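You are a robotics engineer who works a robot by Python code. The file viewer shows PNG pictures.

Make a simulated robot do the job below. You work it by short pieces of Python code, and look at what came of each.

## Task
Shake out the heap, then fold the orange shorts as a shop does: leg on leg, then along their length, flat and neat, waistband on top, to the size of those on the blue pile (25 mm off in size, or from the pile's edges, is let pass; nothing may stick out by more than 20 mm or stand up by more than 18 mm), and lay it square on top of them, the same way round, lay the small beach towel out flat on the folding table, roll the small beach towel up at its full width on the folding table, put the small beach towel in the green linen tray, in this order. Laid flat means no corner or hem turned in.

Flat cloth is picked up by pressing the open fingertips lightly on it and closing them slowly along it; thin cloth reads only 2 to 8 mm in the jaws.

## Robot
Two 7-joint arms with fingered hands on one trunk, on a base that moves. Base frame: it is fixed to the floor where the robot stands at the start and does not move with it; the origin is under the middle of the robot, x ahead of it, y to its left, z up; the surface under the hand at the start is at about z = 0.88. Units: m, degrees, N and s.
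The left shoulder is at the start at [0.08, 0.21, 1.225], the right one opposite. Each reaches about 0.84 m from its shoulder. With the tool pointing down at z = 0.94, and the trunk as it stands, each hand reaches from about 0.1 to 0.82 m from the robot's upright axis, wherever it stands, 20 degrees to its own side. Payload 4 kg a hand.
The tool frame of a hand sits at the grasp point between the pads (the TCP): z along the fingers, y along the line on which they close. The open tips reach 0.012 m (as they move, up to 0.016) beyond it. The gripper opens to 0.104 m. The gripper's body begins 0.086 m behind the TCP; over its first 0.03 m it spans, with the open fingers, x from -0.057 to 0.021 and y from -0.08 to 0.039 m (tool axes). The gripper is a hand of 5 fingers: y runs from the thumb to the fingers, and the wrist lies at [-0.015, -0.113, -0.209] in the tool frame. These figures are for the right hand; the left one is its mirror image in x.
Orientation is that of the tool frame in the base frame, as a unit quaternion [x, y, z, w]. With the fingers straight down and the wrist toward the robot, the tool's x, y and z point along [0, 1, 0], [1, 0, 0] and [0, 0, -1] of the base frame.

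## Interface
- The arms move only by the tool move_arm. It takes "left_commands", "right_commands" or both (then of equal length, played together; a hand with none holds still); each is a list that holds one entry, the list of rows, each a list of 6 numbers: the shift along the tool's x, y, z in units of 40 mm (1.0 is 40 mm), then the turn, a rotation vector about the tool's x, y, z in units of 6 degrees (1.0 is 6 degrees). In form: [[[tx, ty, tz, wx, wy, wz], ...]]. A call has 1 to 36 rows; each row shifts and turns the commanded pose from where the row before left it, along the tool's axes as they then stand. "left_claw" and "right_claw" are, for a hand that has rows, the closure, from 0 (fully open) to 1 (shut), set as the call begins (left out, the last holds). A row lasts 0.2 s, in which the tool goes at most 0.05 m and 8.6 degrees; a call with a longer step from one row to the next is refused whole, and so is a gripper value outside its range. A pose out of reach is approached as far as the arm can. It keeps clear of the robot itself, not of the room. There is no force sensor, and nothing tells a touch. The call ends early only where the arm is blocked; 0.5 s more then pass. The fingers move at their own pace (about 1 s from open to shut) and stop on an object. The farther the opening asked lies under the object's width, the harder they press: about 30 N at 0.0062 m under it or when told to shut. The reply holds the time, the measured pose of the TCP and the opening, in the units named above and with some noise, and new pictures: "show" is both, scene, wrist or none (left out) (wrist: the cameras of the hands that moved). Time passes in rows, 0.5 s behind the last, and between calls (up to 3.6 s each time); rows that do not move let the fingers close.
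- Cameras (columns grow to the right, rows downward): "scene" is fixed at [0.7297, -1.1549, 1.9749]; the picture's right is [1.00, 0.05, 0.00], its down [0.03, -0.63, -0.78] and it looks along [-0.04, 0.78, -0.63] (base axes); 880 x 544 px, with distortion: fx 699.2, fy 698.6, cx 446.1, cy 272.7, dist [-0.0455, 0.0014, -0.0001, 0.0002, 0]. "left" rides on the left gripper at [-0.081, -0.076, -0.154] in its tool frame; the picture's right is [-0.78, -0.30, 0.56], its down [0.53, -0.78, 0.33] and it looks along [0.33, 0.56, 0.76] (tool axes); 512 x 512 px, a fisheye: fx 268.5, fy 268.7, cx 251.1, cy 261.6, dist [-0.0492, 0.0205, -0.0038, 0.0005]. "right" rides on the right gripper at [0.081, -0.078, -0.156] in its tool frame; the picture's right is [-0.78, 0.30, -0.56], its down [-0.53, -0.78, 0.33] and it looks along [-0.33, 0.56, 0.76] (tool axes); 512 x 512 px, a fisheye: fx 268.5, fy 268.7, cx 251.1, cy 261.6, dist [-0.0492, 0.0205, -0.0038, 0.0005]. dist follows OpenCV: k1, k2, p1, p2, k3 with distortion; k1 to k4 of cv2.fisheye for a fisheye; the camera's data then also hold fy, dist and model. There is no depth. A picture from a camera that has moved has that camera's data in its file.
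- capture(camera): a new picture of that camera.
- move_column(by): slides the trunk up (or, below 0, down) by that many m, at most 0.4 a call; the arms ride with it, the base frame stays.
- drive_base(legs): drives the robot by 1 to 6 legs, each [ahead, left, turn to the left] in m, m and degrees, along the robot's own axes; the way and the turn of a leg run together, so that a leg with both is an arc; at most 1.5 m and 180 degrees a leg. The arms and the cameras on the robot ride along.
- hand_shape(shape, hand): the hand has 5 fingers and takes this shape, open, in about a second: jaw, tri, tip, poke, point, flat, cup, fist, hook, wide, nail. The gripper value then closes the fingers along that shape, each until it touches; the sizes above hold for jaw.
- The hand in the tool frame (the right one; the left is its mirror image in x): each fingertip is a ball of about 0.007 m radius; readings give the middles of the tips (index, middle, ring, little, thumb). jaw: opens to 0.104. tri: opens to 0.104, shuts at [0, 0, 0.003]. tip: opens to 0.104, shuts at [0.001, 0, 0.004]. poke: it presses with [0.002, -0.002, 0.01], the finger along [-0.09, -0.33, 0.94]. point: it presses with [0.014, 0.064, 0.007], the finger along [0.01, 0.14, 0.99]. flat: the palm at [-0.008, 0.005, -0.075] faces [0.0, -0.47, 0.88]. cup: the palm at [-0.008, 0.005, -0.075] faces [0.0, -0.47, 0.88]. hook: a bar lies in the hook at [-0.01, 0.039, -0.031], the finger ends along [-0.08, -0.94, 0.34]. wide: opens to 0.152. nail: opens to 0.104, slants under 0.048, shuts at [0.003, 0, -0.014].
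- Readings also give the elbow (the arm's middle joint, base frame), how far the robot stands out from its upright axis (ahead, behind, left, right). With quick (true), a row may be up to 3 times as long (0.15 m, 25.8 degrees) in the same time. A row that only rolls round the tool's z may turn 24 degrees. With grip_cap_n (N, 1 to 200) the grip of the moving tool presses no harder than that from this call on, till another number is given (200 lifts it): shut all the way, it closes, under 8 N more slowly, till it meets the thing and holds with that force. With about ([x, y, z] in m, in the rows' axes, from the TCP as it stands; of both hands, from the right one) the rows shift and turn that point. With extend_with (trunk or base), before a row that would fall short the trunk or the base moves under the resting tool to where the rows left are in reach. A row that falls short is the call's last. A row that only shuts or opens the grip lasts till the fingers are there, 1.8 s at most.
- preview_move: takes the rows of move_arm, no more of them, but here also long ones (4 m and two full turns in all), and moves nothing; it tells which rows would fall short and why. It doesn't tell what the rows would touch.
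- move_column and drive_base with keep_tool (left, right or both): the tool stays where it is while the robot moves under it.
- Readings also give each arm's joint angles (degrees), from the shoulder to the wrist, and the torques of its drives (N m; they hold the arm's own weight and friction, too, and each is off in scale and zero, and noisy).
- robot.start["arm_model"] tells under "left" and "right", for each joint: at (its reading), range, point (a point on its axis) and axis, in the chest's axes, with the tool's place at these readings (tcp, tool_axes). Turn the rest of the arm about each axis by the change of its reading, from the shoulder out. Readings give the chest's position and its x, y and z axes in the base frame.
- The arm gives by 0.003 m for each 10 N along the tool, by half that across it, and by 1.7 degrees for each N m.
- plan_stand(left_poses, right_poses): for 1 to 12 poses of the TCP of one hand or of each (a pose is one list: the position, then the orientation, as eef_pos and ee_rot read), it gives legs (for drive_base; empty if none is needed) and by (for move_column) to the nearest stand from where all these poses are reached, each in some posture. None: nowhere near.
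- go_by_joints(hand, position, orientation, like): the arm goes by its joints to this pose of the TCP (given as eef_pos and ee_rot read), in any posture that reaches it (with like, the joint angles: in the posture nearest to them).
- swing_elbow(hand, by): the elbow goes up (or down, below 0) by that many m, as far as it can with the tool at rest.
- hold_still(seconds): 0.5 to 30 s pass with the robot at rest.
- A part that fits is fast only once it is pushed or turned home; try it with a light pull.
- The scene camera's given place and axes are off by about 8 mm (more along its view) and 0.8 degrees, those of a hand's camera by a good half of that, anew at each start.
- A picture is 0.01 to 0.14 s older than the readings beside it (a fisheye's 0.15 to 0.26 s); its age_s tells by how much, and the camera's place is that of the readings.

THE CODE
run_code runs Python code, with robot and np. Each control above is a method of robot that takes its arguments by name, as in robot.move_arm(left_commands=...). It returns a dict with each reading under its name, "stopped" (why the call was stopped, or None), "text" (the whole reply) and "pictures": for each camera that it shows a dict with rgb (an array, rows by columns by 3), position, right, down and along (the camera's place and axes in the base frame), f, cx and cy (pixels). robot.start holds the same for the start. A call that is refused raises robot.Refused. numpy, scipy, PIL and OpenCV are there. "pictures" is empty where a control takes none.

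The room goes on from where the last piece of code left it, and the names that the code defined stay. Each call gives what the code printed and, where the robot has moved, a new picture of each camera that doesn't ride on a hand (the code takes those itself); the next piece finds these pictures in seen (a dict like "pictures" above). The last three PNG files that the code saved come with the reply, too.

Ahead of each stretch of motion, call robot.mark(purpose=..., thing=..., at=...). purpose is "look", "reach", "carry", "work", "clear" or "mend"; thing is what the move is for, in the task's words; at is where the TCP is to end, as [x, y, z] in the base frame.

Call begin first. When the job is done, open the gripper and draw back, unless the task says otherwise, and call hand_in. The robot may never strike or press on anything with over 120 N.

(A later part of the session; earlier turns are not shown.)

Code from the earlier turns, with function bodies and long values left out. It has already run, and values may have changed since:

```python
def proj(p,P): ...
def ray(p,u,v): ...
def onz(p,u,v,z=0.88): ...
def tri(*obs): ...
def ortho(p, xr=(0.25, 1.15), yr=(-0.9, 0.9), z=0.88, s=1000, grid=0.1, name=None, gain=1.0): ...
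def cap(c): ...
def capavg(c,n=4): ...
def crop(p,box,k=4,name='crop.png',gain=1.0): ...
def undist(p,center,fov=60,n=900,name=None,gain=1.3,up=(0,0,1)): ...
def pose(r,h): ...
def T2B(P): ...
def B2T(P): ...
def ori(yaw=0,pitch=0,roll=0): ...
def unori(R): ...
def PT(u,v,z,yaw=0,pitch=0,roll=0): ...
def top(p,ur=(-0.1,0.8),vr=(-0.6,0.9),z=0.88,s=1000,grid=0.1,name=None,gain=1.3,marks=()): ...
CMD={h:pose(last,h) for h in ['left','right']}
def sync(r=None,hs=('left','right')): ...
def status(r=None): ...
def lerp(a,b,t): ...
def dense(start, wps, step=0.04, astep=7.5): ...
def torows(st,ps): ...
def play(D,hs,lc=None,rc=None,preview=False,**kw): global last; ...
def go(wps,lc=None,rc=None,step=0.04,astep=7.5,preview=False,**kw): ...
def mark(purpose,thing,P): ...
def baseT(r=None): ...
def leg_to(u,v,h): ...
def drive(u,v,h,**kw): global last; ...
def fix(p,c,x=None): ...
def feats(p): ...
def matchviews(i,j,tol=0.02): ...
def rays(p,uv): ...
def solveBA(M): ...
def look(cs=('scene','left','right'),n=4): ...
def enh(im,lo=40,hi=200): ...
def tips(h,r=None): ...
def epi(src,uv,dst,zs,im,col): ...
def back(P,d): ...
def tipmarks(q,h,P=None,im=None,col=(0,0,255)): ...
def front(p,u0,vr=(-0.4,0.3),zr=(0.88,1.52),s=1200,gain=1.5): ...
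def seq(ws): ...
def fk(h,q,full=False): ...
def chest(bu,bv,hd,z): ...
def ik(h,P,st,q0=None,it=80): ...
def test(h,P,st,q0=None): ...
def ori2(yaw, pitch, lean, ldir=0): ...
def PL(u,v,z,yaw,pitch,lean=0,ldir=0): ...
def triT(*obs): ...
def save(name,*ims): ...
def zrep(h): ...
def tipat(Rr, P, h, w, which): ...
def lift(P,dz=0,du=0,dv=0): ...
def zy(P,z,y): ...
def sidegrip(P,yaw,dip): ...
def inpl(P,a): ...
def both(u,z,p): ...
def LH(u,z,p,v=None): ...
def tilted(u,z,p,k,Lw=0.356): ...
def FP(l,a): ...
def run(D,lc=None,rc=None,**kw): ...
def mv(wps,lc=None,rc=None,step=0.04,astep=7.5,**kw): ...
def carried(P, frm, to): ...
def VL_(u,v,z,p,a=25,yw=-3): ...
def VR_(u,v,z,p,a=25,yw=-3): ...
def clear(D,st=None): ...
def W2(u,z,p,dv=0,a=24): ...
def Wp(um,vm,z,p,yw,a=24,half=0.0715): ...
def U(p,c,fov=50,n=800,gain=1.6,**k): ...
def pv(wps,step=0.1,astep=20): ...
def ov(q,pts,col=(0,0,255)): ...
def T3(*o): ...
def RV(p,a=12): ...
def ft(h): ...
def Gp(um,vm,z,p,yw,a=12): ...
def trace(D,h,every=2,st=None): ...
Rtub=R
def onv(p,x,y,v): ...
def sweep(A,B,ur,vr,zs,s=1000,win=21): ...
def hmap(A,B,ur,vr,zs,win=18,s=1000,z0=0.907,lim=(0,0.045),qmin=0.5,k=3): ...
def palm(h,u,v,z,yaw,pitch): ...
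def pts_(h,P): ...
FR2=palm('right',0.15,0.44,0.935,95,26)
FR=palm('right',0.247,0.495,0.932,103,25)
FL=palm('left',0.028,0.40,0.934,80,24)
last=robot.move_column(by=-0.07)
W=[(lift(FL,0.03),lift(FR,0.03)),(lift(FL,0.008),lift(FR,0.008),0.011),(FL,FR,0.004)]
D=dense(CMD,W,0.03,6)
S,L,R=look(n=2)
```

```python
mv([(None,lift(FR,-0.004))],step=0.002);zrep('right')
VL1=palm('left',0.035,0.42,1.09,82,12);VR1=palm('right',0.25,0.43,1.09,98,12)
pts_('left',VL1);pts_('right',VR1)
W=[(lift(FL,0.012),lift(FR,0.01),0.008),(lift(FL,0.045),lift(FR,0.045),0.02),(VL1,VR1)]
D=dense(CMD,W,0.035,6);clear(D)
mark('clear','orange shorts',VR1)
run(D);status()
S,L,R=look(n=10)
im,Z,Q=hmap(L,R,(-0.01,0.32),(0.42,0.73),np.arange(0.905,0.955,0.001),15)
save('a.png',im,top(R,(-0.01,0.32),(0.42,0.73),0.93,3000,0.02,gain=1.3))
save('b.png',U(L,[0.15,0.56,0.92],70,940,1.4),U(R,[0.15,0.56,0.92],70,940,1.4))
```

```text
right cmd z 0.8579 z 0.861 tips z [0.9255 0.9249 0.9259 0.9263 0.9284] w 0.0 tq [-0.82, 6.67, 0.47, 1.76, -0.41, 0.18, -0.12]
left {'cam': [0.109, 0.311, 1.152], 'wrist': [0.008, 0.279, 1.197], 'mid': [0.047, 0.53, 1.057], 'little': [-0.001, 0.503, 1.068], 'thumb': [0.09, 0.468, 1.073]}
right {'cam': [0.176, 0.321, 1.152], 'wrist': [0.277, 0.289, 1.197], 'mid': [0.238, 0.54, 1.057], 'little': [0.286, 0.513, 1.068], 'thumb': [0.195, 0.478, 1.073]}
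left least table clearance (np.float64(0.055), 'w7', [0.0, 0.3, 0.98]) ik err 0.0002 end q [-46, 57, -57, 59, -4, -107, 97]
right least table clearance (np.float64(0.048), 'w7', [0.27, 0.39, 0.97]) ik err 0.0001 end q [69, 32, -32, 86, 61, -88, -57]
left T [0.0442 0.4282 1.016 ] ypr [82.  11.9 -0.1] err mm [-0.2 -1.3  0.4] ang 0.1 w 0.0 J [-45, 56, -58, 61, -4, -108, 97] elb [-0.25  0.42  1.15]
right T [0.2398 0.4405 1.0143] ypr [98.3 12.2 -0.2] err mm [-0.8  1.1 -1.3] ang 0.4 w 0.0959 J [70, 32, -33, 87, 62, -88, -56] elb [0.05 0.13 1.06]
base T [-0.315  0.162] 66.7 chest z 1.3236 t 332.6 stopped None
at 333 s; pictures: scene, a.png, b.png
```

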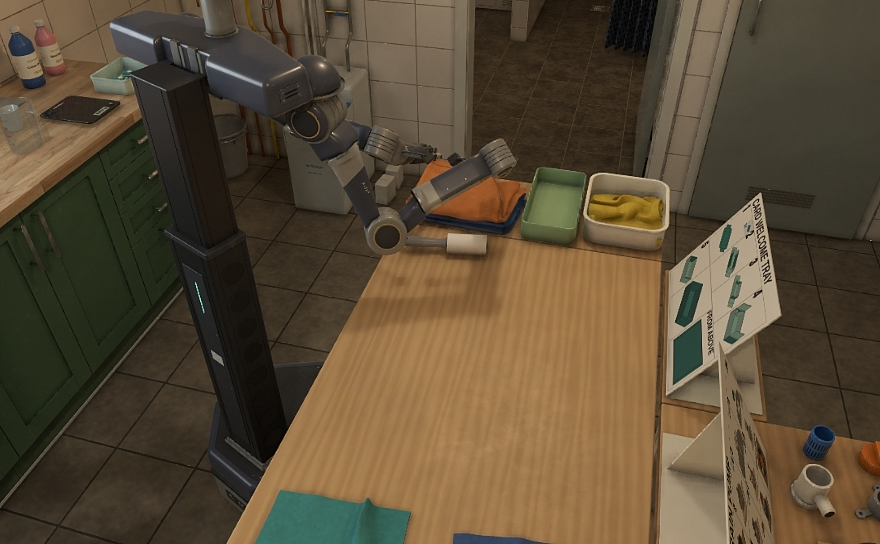

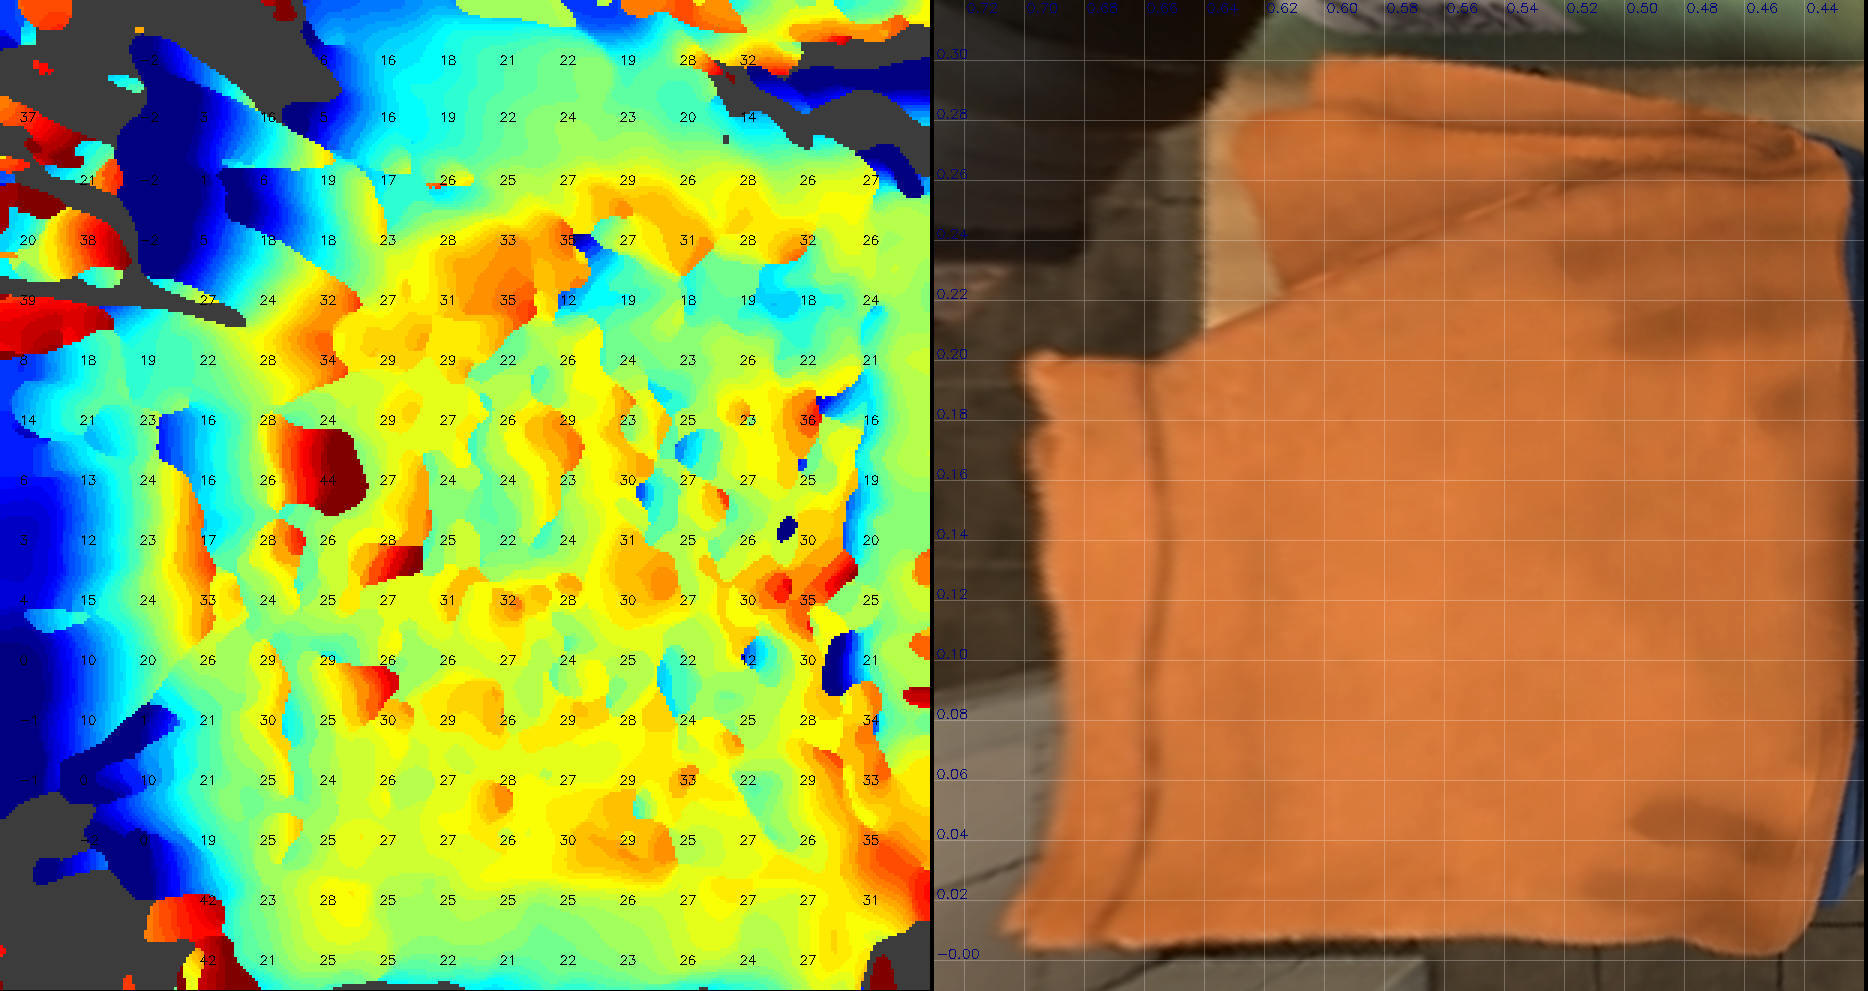

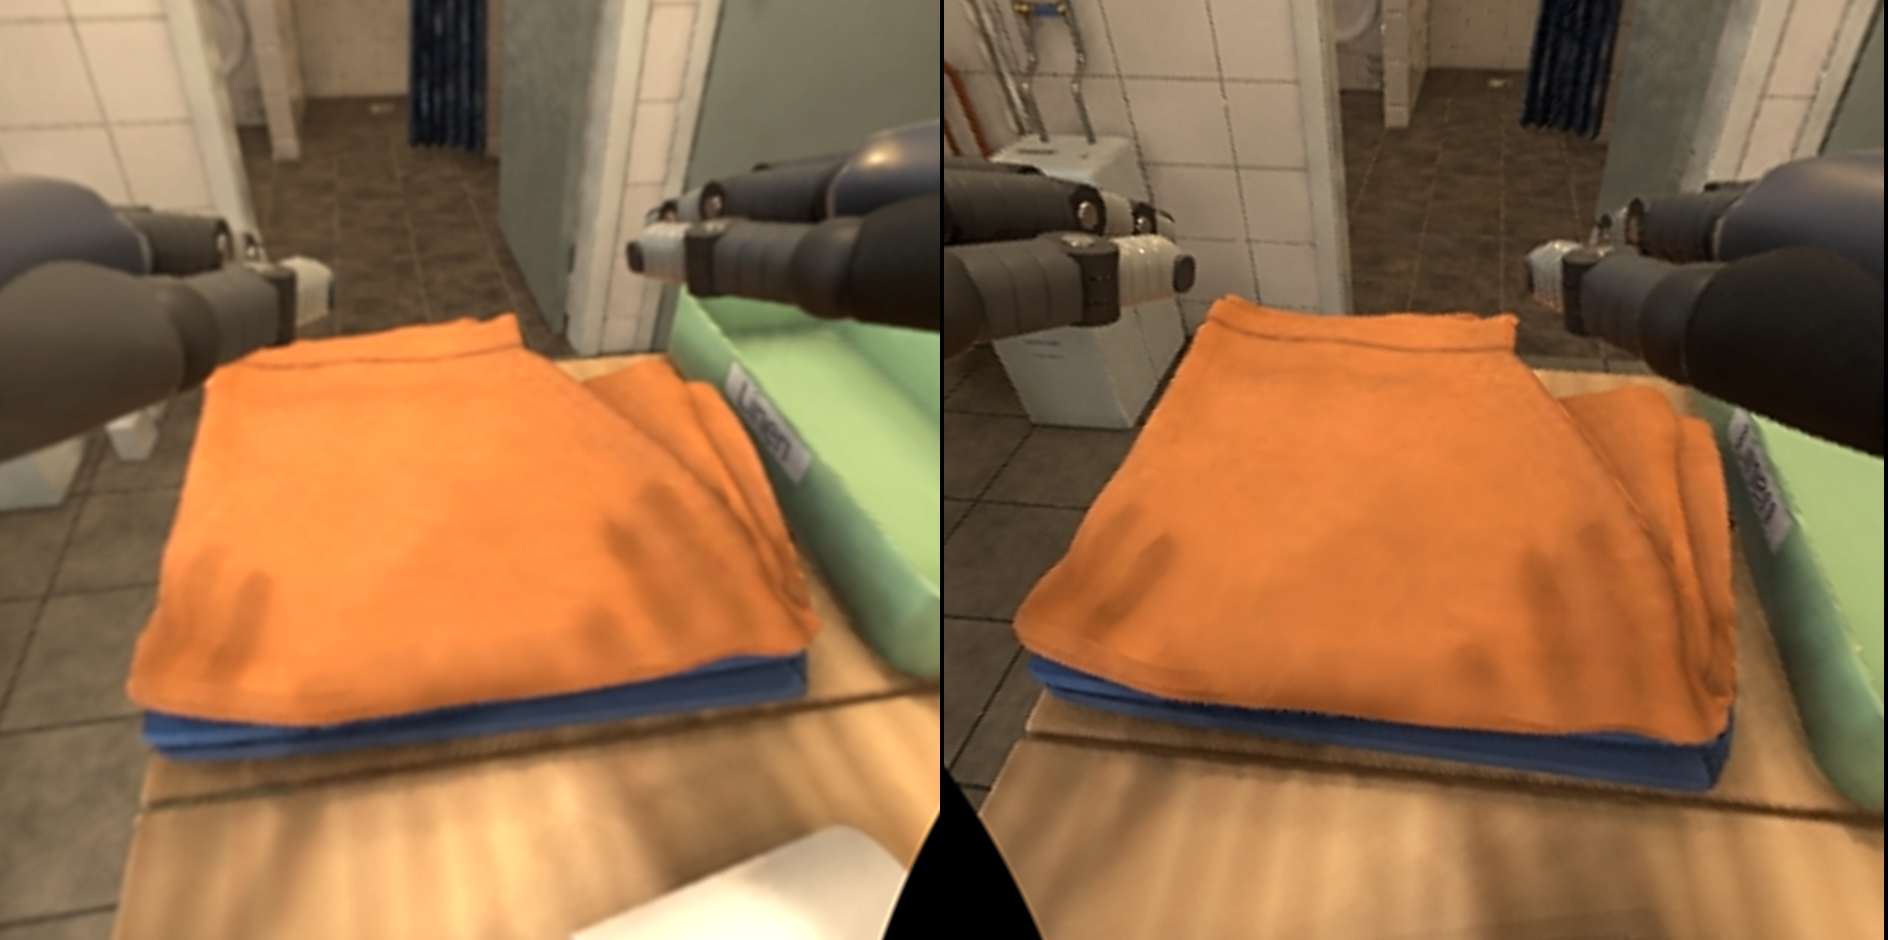

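```python
S_=S
save('a.png',top(Rtub,(0.42,0.74),(0.40,0.78),0.92,2500,0.05,gain=1.4),top(S,(0.42,0.74),(0.40,0.85),0.92,2000,0.05,gain=1.4))
save('b.png',U(S,[0.5,0.58,0.93],13,900,1.4),U(Rtub,[0.58,0.6,0.92],40,900,1.4))
print(B2T(Rtub['position']))
```

```text
[0.1834497  0.62071962 1.33476379]
at 333 s; pictures: a.png, b.png
```

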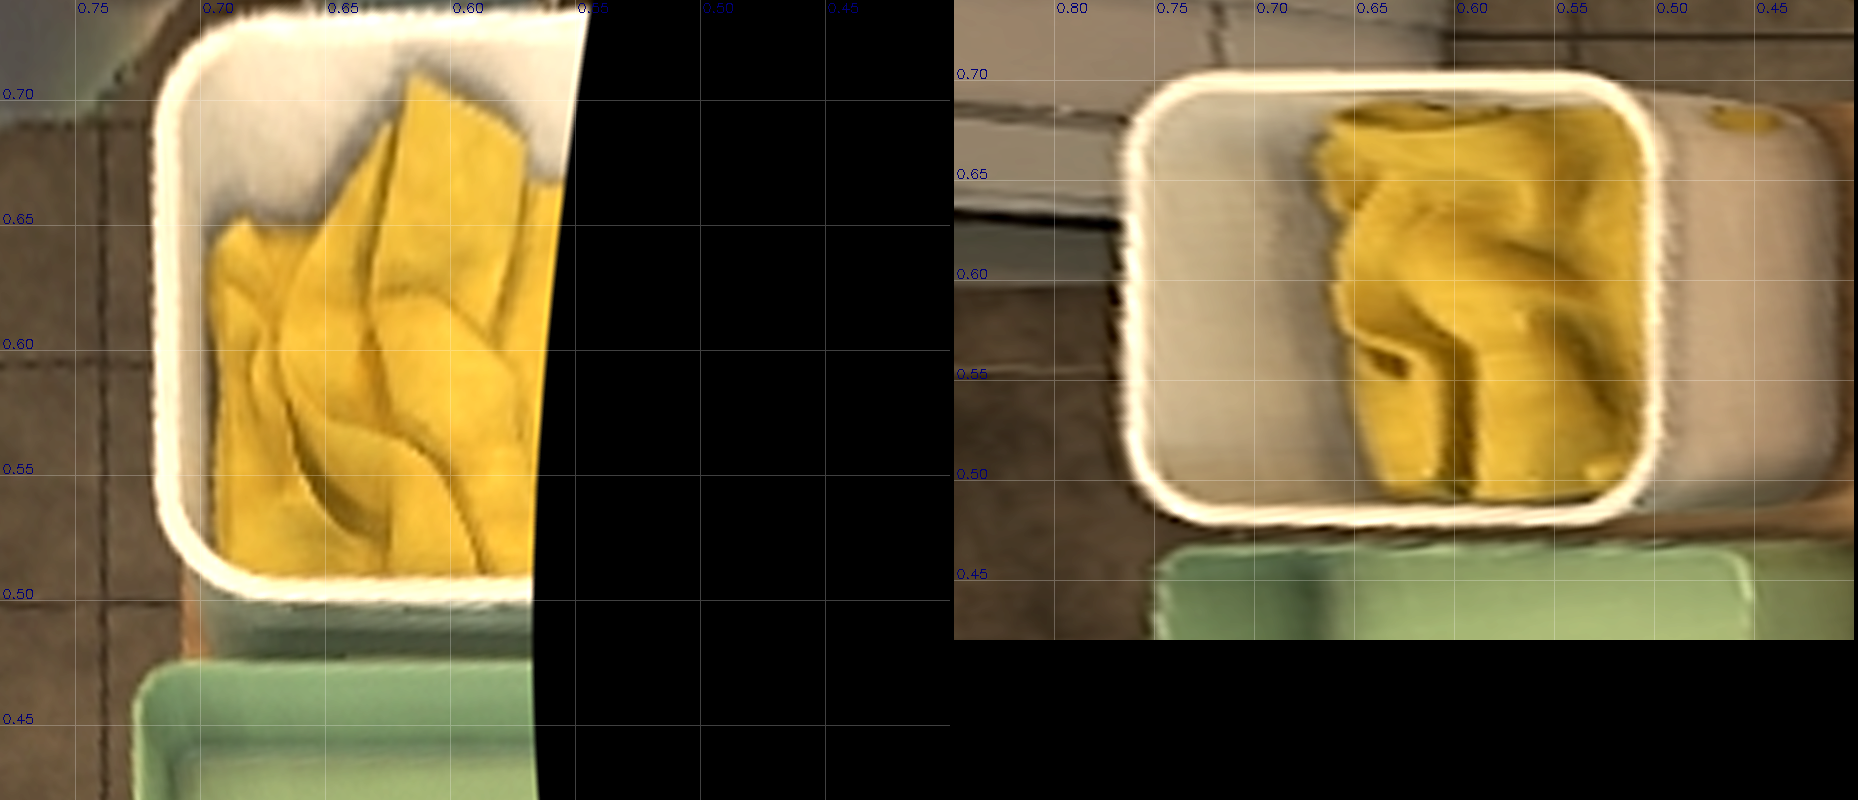

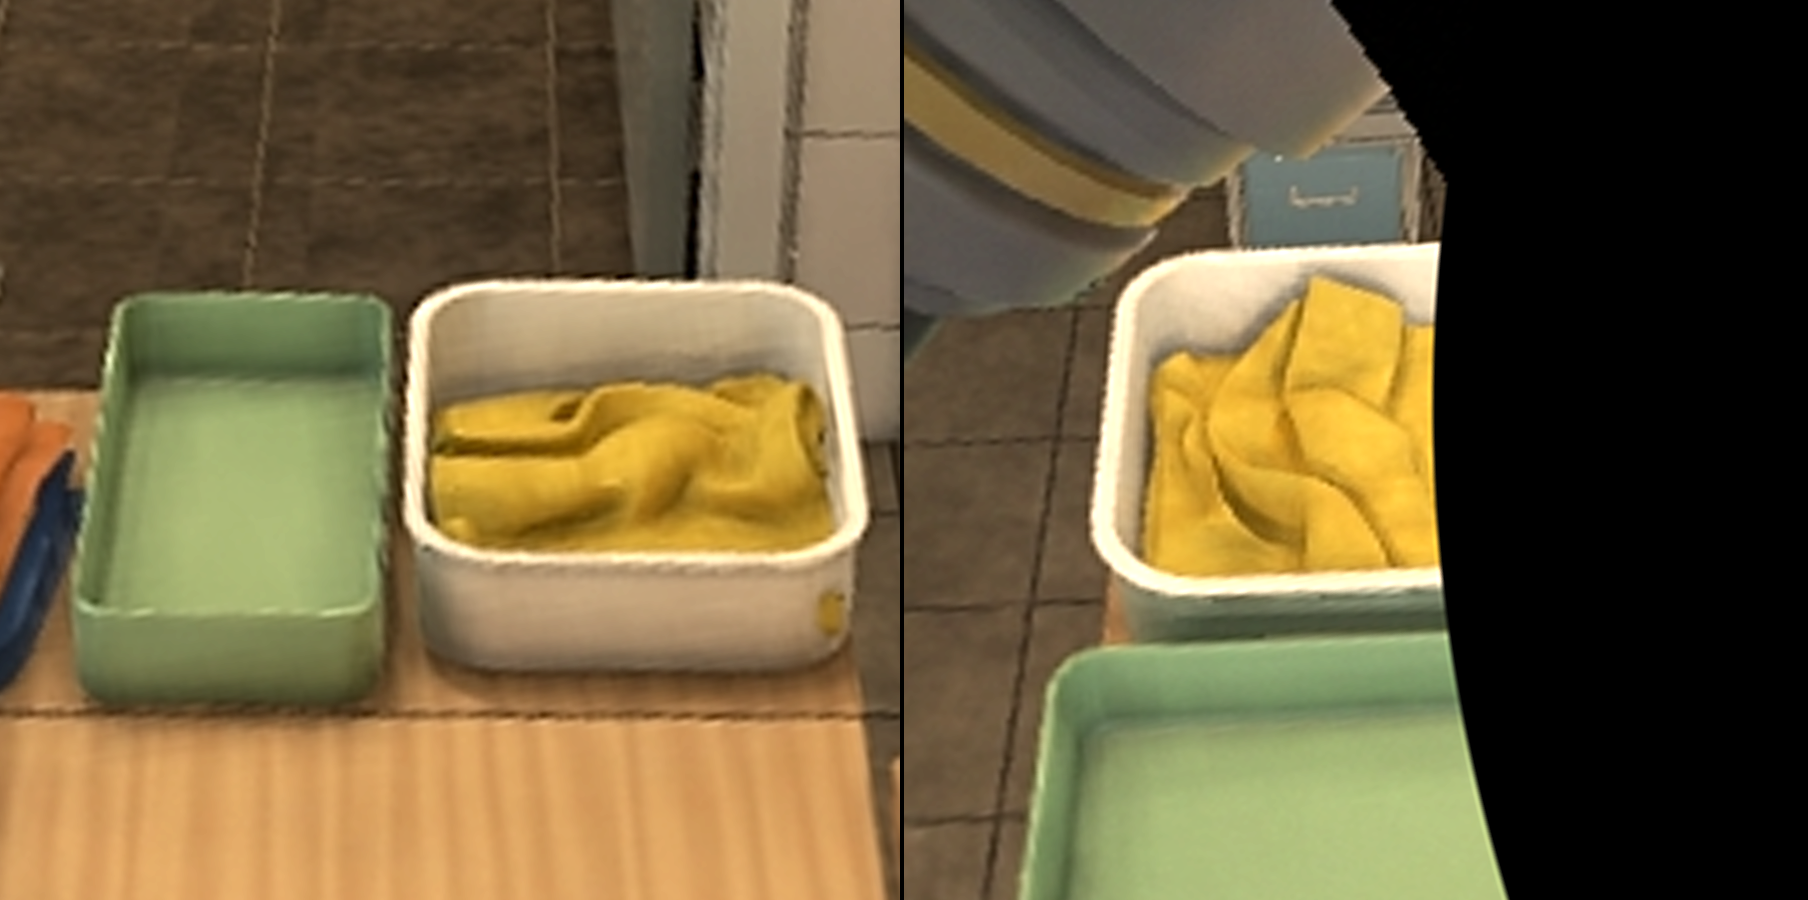

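```python
def rel(ah,lf,z,yaw=0,pitch=10,st=None):
    b,h=baseT() if st is None else (np.array(st[:2]),st[2])
    t=np.radians(h);p=b+ah*np.array([np.cos(t),np.sin(t)])+lf*np.array([-np.sin(t),np.cos(t)])
    return PT(p[0],p[1],z,h+yaw,pitch)
Ln=rel(0.44,0.16,1.10,0,18);Rv=PT(0.41,0.43,1.10,20,16)
mark('reach','small beach towel',Rv)
last=robot.hand_shape(shape='jaw',hand='right');last=robot.hand_shape(shape='jaw',hand='left')
W=[(lerp(lift(CMD['left'],0.05),Ln,0.3),lerp(lift(CMD['right'],0.06),Rv,0.3)),(Ln,Rv)]
D=dense(CMD,W,0.04,7);clear(D);print(len(D['left']))
run(D,0.5,0.5);status()
S,L,R=look(n=6)
save('a.png',U(R,[0.58,0.58,0.92],48,940,1.3),top(R,(0.44,0.74),(0.42,0.74),0.92,3000,0.05,gain=1.3))
save('b.png',L['rgb'],R['rgb'],U(S,[0.15,0.56,0.92],13,700,1.5))
```

```text
left least table clearance (np.float64(0.239), 'w7', [-0.01, 0.34, 1.17]) ik err 0.0002 end q [22, 6, -34, 134, -8, -85, 11]
right least table clearance (np.float64(0.123), 'elbow', [0.06, 0.13, 1.06]) ik err 0.0001 end q [56, 42, -29, 87, 1, -74, 22]
12
left T [-0.2853  0.6293  1.102 ] ypr [66.6 17.8  0.3] err mm [ 2.9 -0.4  2. ] ang 0.3 w 0.0528 J [26, 8, -38, 134, -8, -86, 11] elb [-0.49  0.34  1.02]
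right T [0.41   0.4316 1.1003] ypr [20.4 16.1  0.1] err mm [0.  1.6 0.3] ang 0.4 w 0.0504 J [55, 42, -28, 88, 1, -74, 22] elb [0.1  0.18 1.09]
base T [-0.315  0.162] 66.7 chest z 1.3246 t 338.1 stopped None
at 338 s; pictures: scene, a.png, b.png
```

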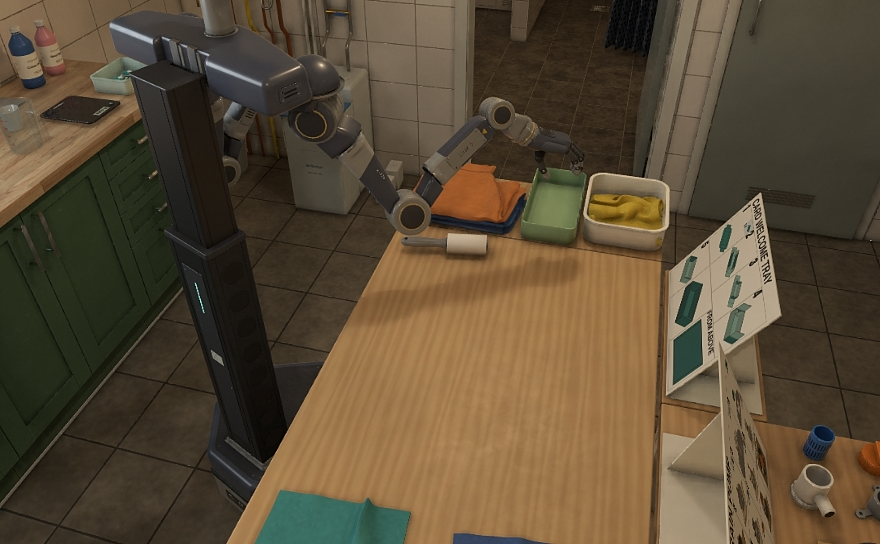

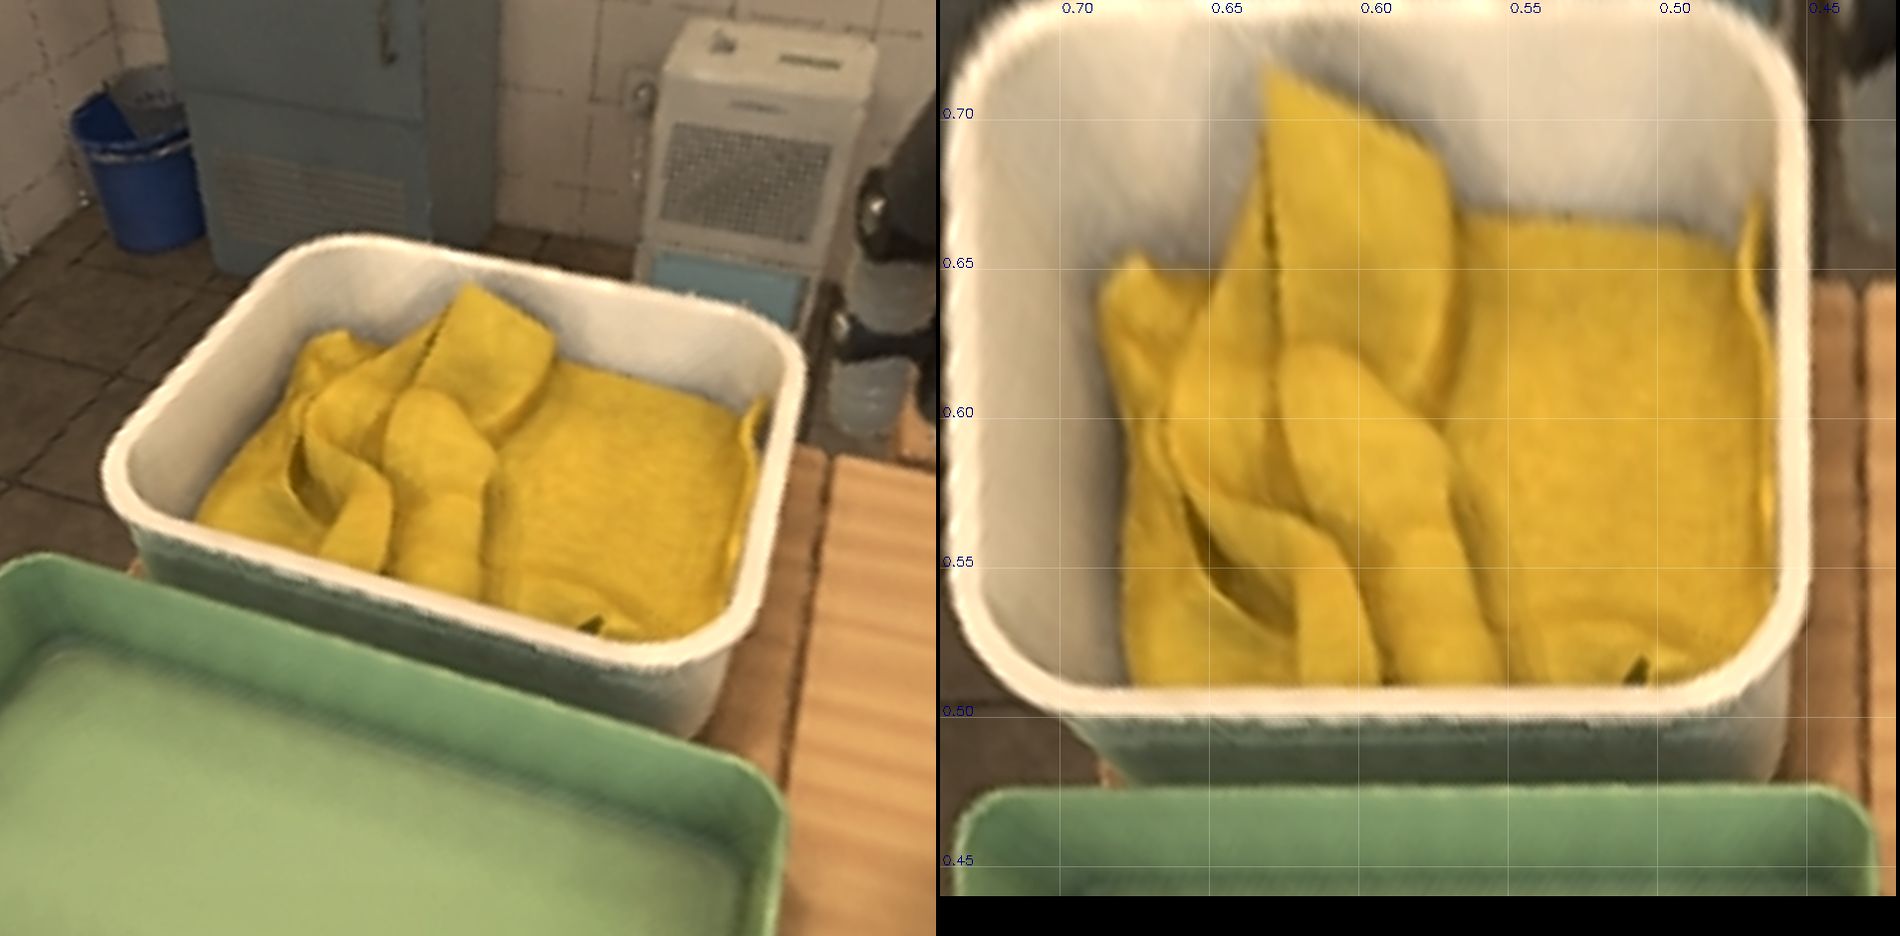

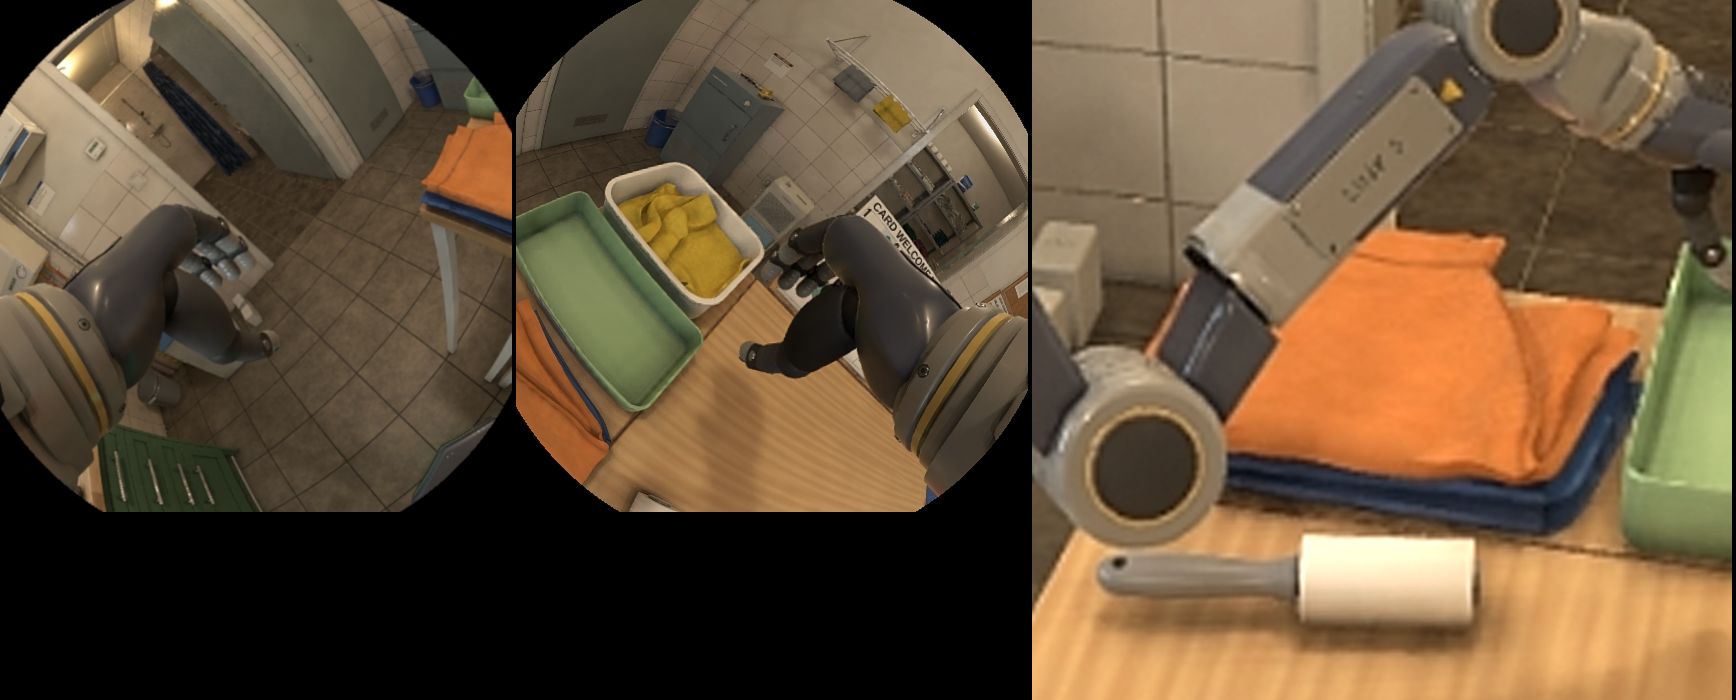

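```python
Rt2=R
im,Z,Q=hmap(R,Rtub,(0.48,0.70),(0.54,0.71),np.arange(0.88,0.96,0.001),18,z0=0.881,lim=(0,0.07),k=4)
save('a.png',im,top(R,(0.48,0.70),(0.54,0.71),0.915,4000,0.02,gain=1.3))
for st in [(-0.31,0.46,66.7,1.325),(-0.31,0.46,66.7,1.25),(-0.305,0.46,72,1.22)]:
    print(st)
    for P in (CMD['right'],PT(0.565,0.59,1.03,35,10),PT(0.565,0.59,0.90,35,10),PT(0.565,0.59,0.90,50,10),PT(0.45,0.5,1.28,35,20)):
        test('right',P,st,last['right_joint angles'])
```

```text
(-0.31, 0.46, 66.7, 1.325)
right [0.41 0.43 1.1 ] err 0.0 q [93, 33, -14, 99, 32, -81, -21] elbow [0.04 0.38 1.06] wrist [0.26 0.35 1.27]
right [0.565 0.59  1.03 ] err 0.1 q [70, 60, -22, 40, 40, -55, -30] elbow [0.16 0.43 1.16] wrist [0.45 0.49 1.22]
right [0.565 0.59  0.9  ] err 0.1 q [65, 59, -22, 15, 56, -35, -51] elbow [0.16 0.45 1.16] wrist [0.45 0.49 1.09]
right [0.565 0.59  0.9  ] err 13.6 q [65, 65, -19, 3, 69, -43, -78] elbow [0.18 0.45 1.18] wrist [0.46 0.47 1.09]
right [0.45 0.5  1.28] err 0.1 q [83, 64, -10, 84, 44, -94, -18] elbow [0.16 0.37 1.18] wrist [0.31 0.38 1.44]
(-0.31, 0.46, 66.7, 1.25)
right [0.41 0.43 1.1 ] err 0.0 q [91, 44, -11, 100, 33, -92, -15] elbow [0.09 0.37 1.02] wrist [0.26 0.35 1.27]
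right [0.565 0.59  1.03 ] err 0.0 q [70, 65, -20, 44, 38, -64, -25] elbow [0.18 0.43 1.11] wrist [0.45 0.49 1.22]
right [0.565 0.59  0.9  ] err 0.1 q [69, 58, -23, 33, 44, -47, -35] elbow [0.16 0.43 1.07] wrist [0.45 0.49 1.09]
right [0.565 0.59  0.9  ] err 0.2 q [68, 67, -20, 14, 61, -52, -64] elbow [0.18 0.44 1.12] wrist [0.48 0.46 1.09]
right [0.45 0.5  1.28] err 0.2 q [81, 77, -7, 77, 43, -100, -15] elbow [0.19 0.37 1.16] wrist [0.31 0.38 1.44]
(-0.305, 0.46, 72, 1.22)
right [0.41 0.43 1.1 ] err 0.1 q [96, 49, -7, 99, 34, -98, -17] elbow [0.11 0.38 1.01] wrist [0.26 0.35 1.27]
right [0.565 0.59  1.03 ] err 0.1 q [77, 67, -17, 47, 37, -70, -26] elbow [0.18 0.44 1.08] wrist [0.45 0.49 1.22]
right [0.565 0.59  0.9  ] err 0.2 q [77, 57, -20, 40, 41, -54, -34] elbow [0.16 0.44 1.04] wrist [0.45 0.49 1.09]
right [0.565 0.59  0.9  ] err 0.1 q [77, 65, -19, 24, 56, -59, -59] elbow [0.18 0.44 1.08] wrist [0.48 0.46 1.09]
right [0.45 0.5  1.28] err 0.0 q [87, 82, -3, 73, 43, -103, -17] elbow [0.2  0.39 1.16] wrist [0.31 0.38 1.44]
at 338 s; pictures: a.png
```

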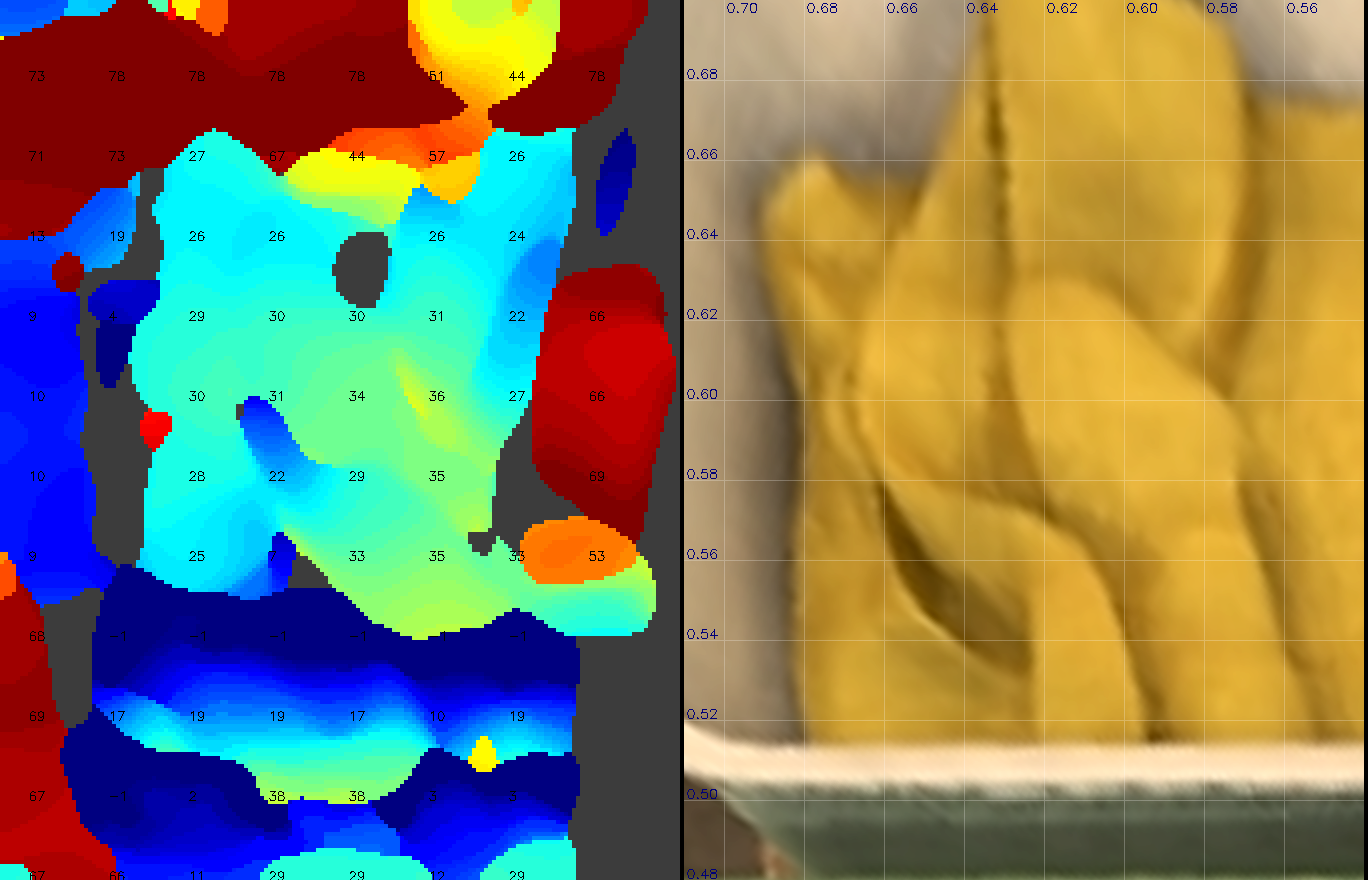

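```python
Pg=PT(0.558,0.573,0.901,50,10)
mark('reach','small beach towel',Pg)
drive(-0.308,0.45,70,keep_tool='right')
status()
Pp=lift(Pg,0.165,-0.003,-0.003)
D=dense(CMD,[(None,Pp)],0.04,7);clear({'right':D['right']})
mv([(None,Pp)],rc=0.42)
status()
S,L,R=look(n=6)
save('a.png',U(R,[0.58,0.58,0.92],60,940,1.3),top(R,(0.44,0.74),(0.42,0.74),0.91,3000,0.05,gain=1.3))
```

```text
left T [-0.3016  0.9149  1.103 ] ypr [69.7 17.9  0.3] err mm [0. 0. 0.] ang 0.0 w 0.0528 J [26, 7, -38, 134, -8, -86, 11] elb [-0.49  0.62  1.02]
right T [0.4102 0.4254 1.0994] ypr [20.  16.1  0.3] err mm [0. 0. 0.] ang 0.0 w 0.0504 J [94, 32, -11, 100, 32, -83, -23] elb [0.05 0.39 1.06]
base T [-0.303  0.454] 69.6 chest z 1.3238 t 344.4 stopped None
right least table clearance (np.float64(0.128), 'elbow', [0.06, 0.39, 1.07]) ik err 0.0002 end q [76, 64, -16, 38, 49, -69, -50]
left T [-0.3018  0.9151  1.1029] ypr [69.7 17.9  0.3] err mm [-0.2  0.2 -0.1] ang 0.0 w 0.0528 J [26, 7, -38, 134, -8, -86, 11] elb [-0.49  0.62  1.02]
right T [0.5538 0.5726 1.0662] ypr [49.9 10.   0. ] err mm [-1.2  2.6  0.2] ang 0.1 w 0.0612 J [74, 64, -11, 38, 45, -69, -50] elb [0.18 0.43 1.18]
base T [-0.303  0.454] 69.6 chest z 1.3241 t 346.3 stopped None
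at 346 s; pictures: scene, a.png
```

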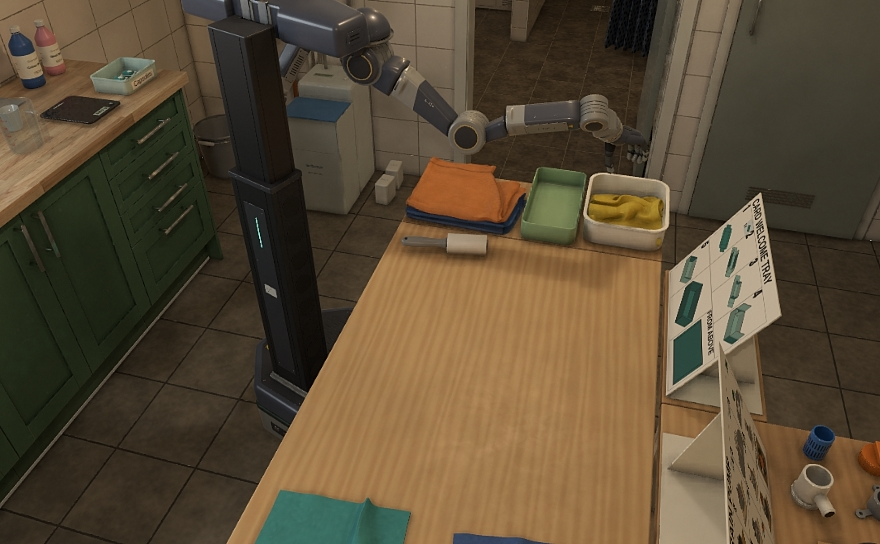

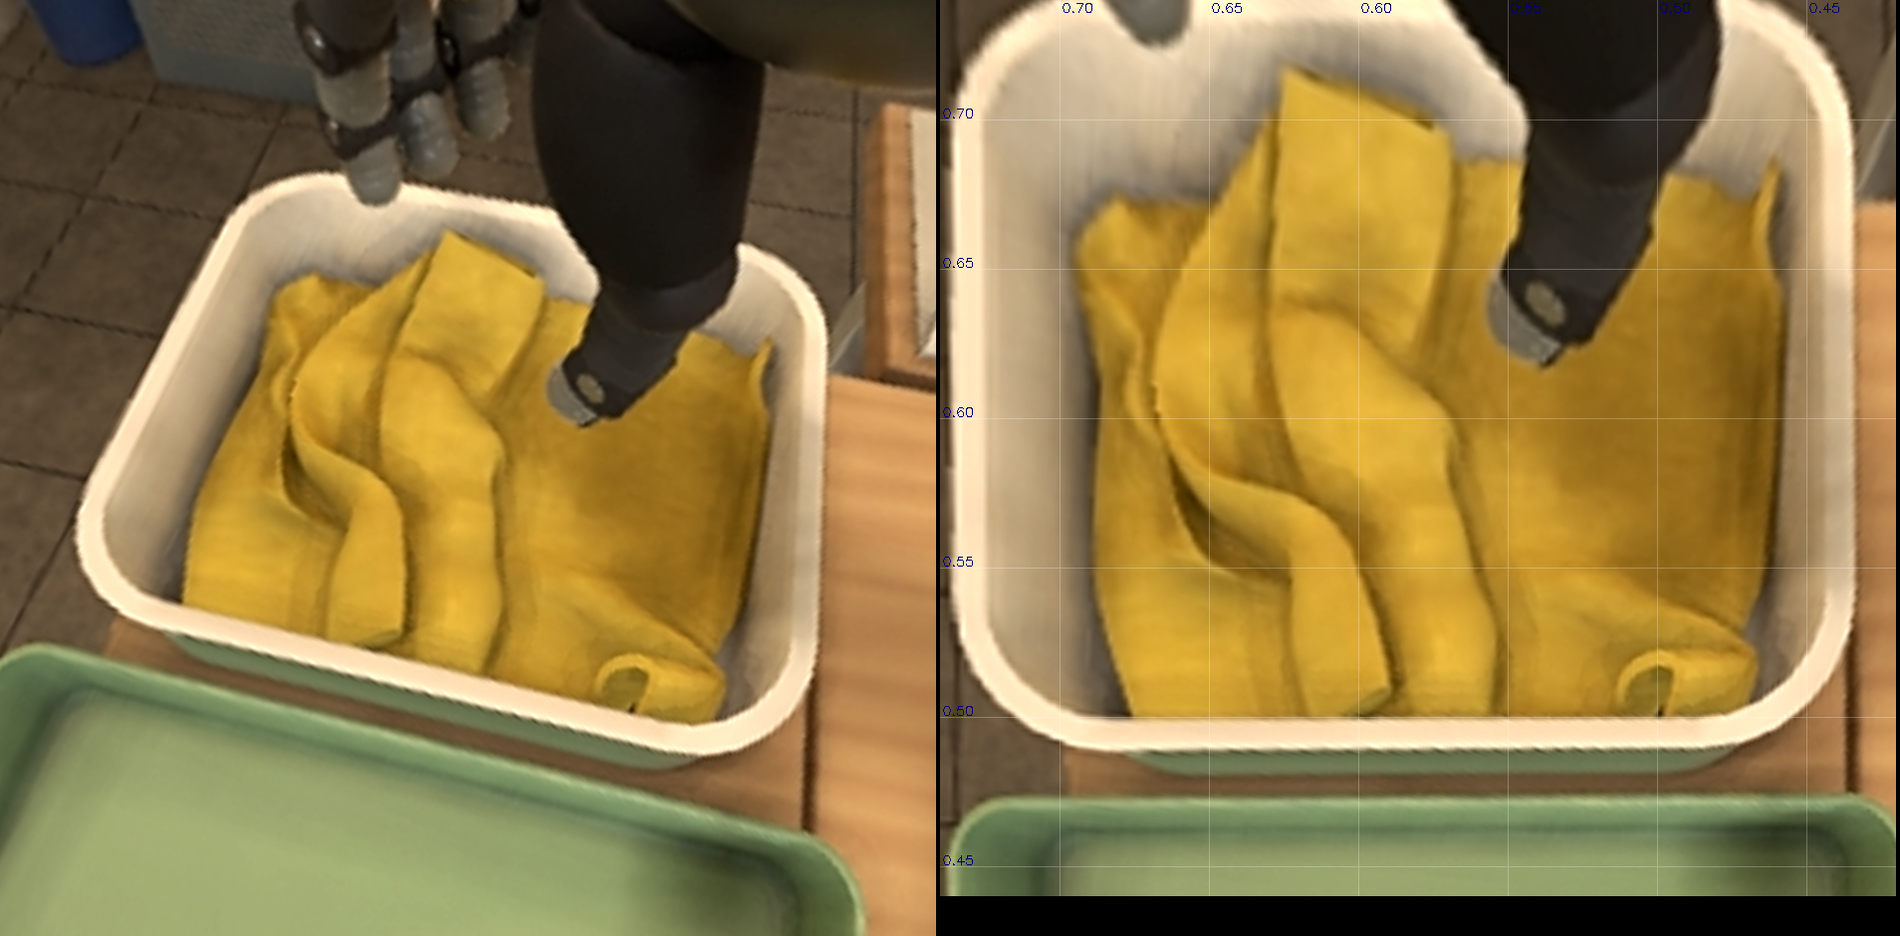

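```python
Pg=PT(0.552,0.572,0.906,50,9)
last=robot.move_column(by=-0.10);sync()
W=[(None,lift(Pg,0.02),0.022),(None,Pg,0.01)]
mv(W);zrep('right')
run({'right':[lift(Pg,-0.001),lift(Pg,-0.003),lift(Pg,-0.004),lift(Pg,-0.004),lift(Pg,-0.004),lift(Pg,-0.004),lift(Pg,-0.004)]},rc=1)
status();print(last['right_fingertips'])
S,L,R=look(n=2)
save('a.png',U(R,[0.56,0.57,0.92],70,940,1.3),U(S,[0.5,0.58,0.95],13,900,1.4))
```

```text
right cmd z 0.906 z 0.9046 tips z [0.9066 0.9065 0.9096 0.9221 0.896 ] w 0.0609 tq [0.09, 12.59, 0.77, 3.71, 0.25, 0.48, 0.09]
left T [-0.3027  0.9148  1.0028] ypr [69.7 17.9  0.3] err mm [ 0.4 -0.8  0.1] ang 0.0 w 0.0528 J [25, 7, -38, 134, -8, -86, 11] elb [-0.49  0.62  0.92]
right T [0.5544 0.572  0.9035] ypr [49.9  9.4  0. ] err mm [2.4 0.  1.5] ang 0.4 w 0.015 J [73, 61, -10, 32, 46, -62, -56] elb [0.17 0.43 1.06]
base T [-0.303  0.454] 69.6 chest z 1.2235 t 351.3 stopped None
[[0.0063, 0.0131, 0.0047], [-0.0104, 0.0153, 0.0054], [-0.0277, 0.0108, -0.0002], [-0.0432, 0.0097, -0.0115], [-0.0003, -0.0222, 0.004]]
at 352 s; pictures: scene, a.png
```

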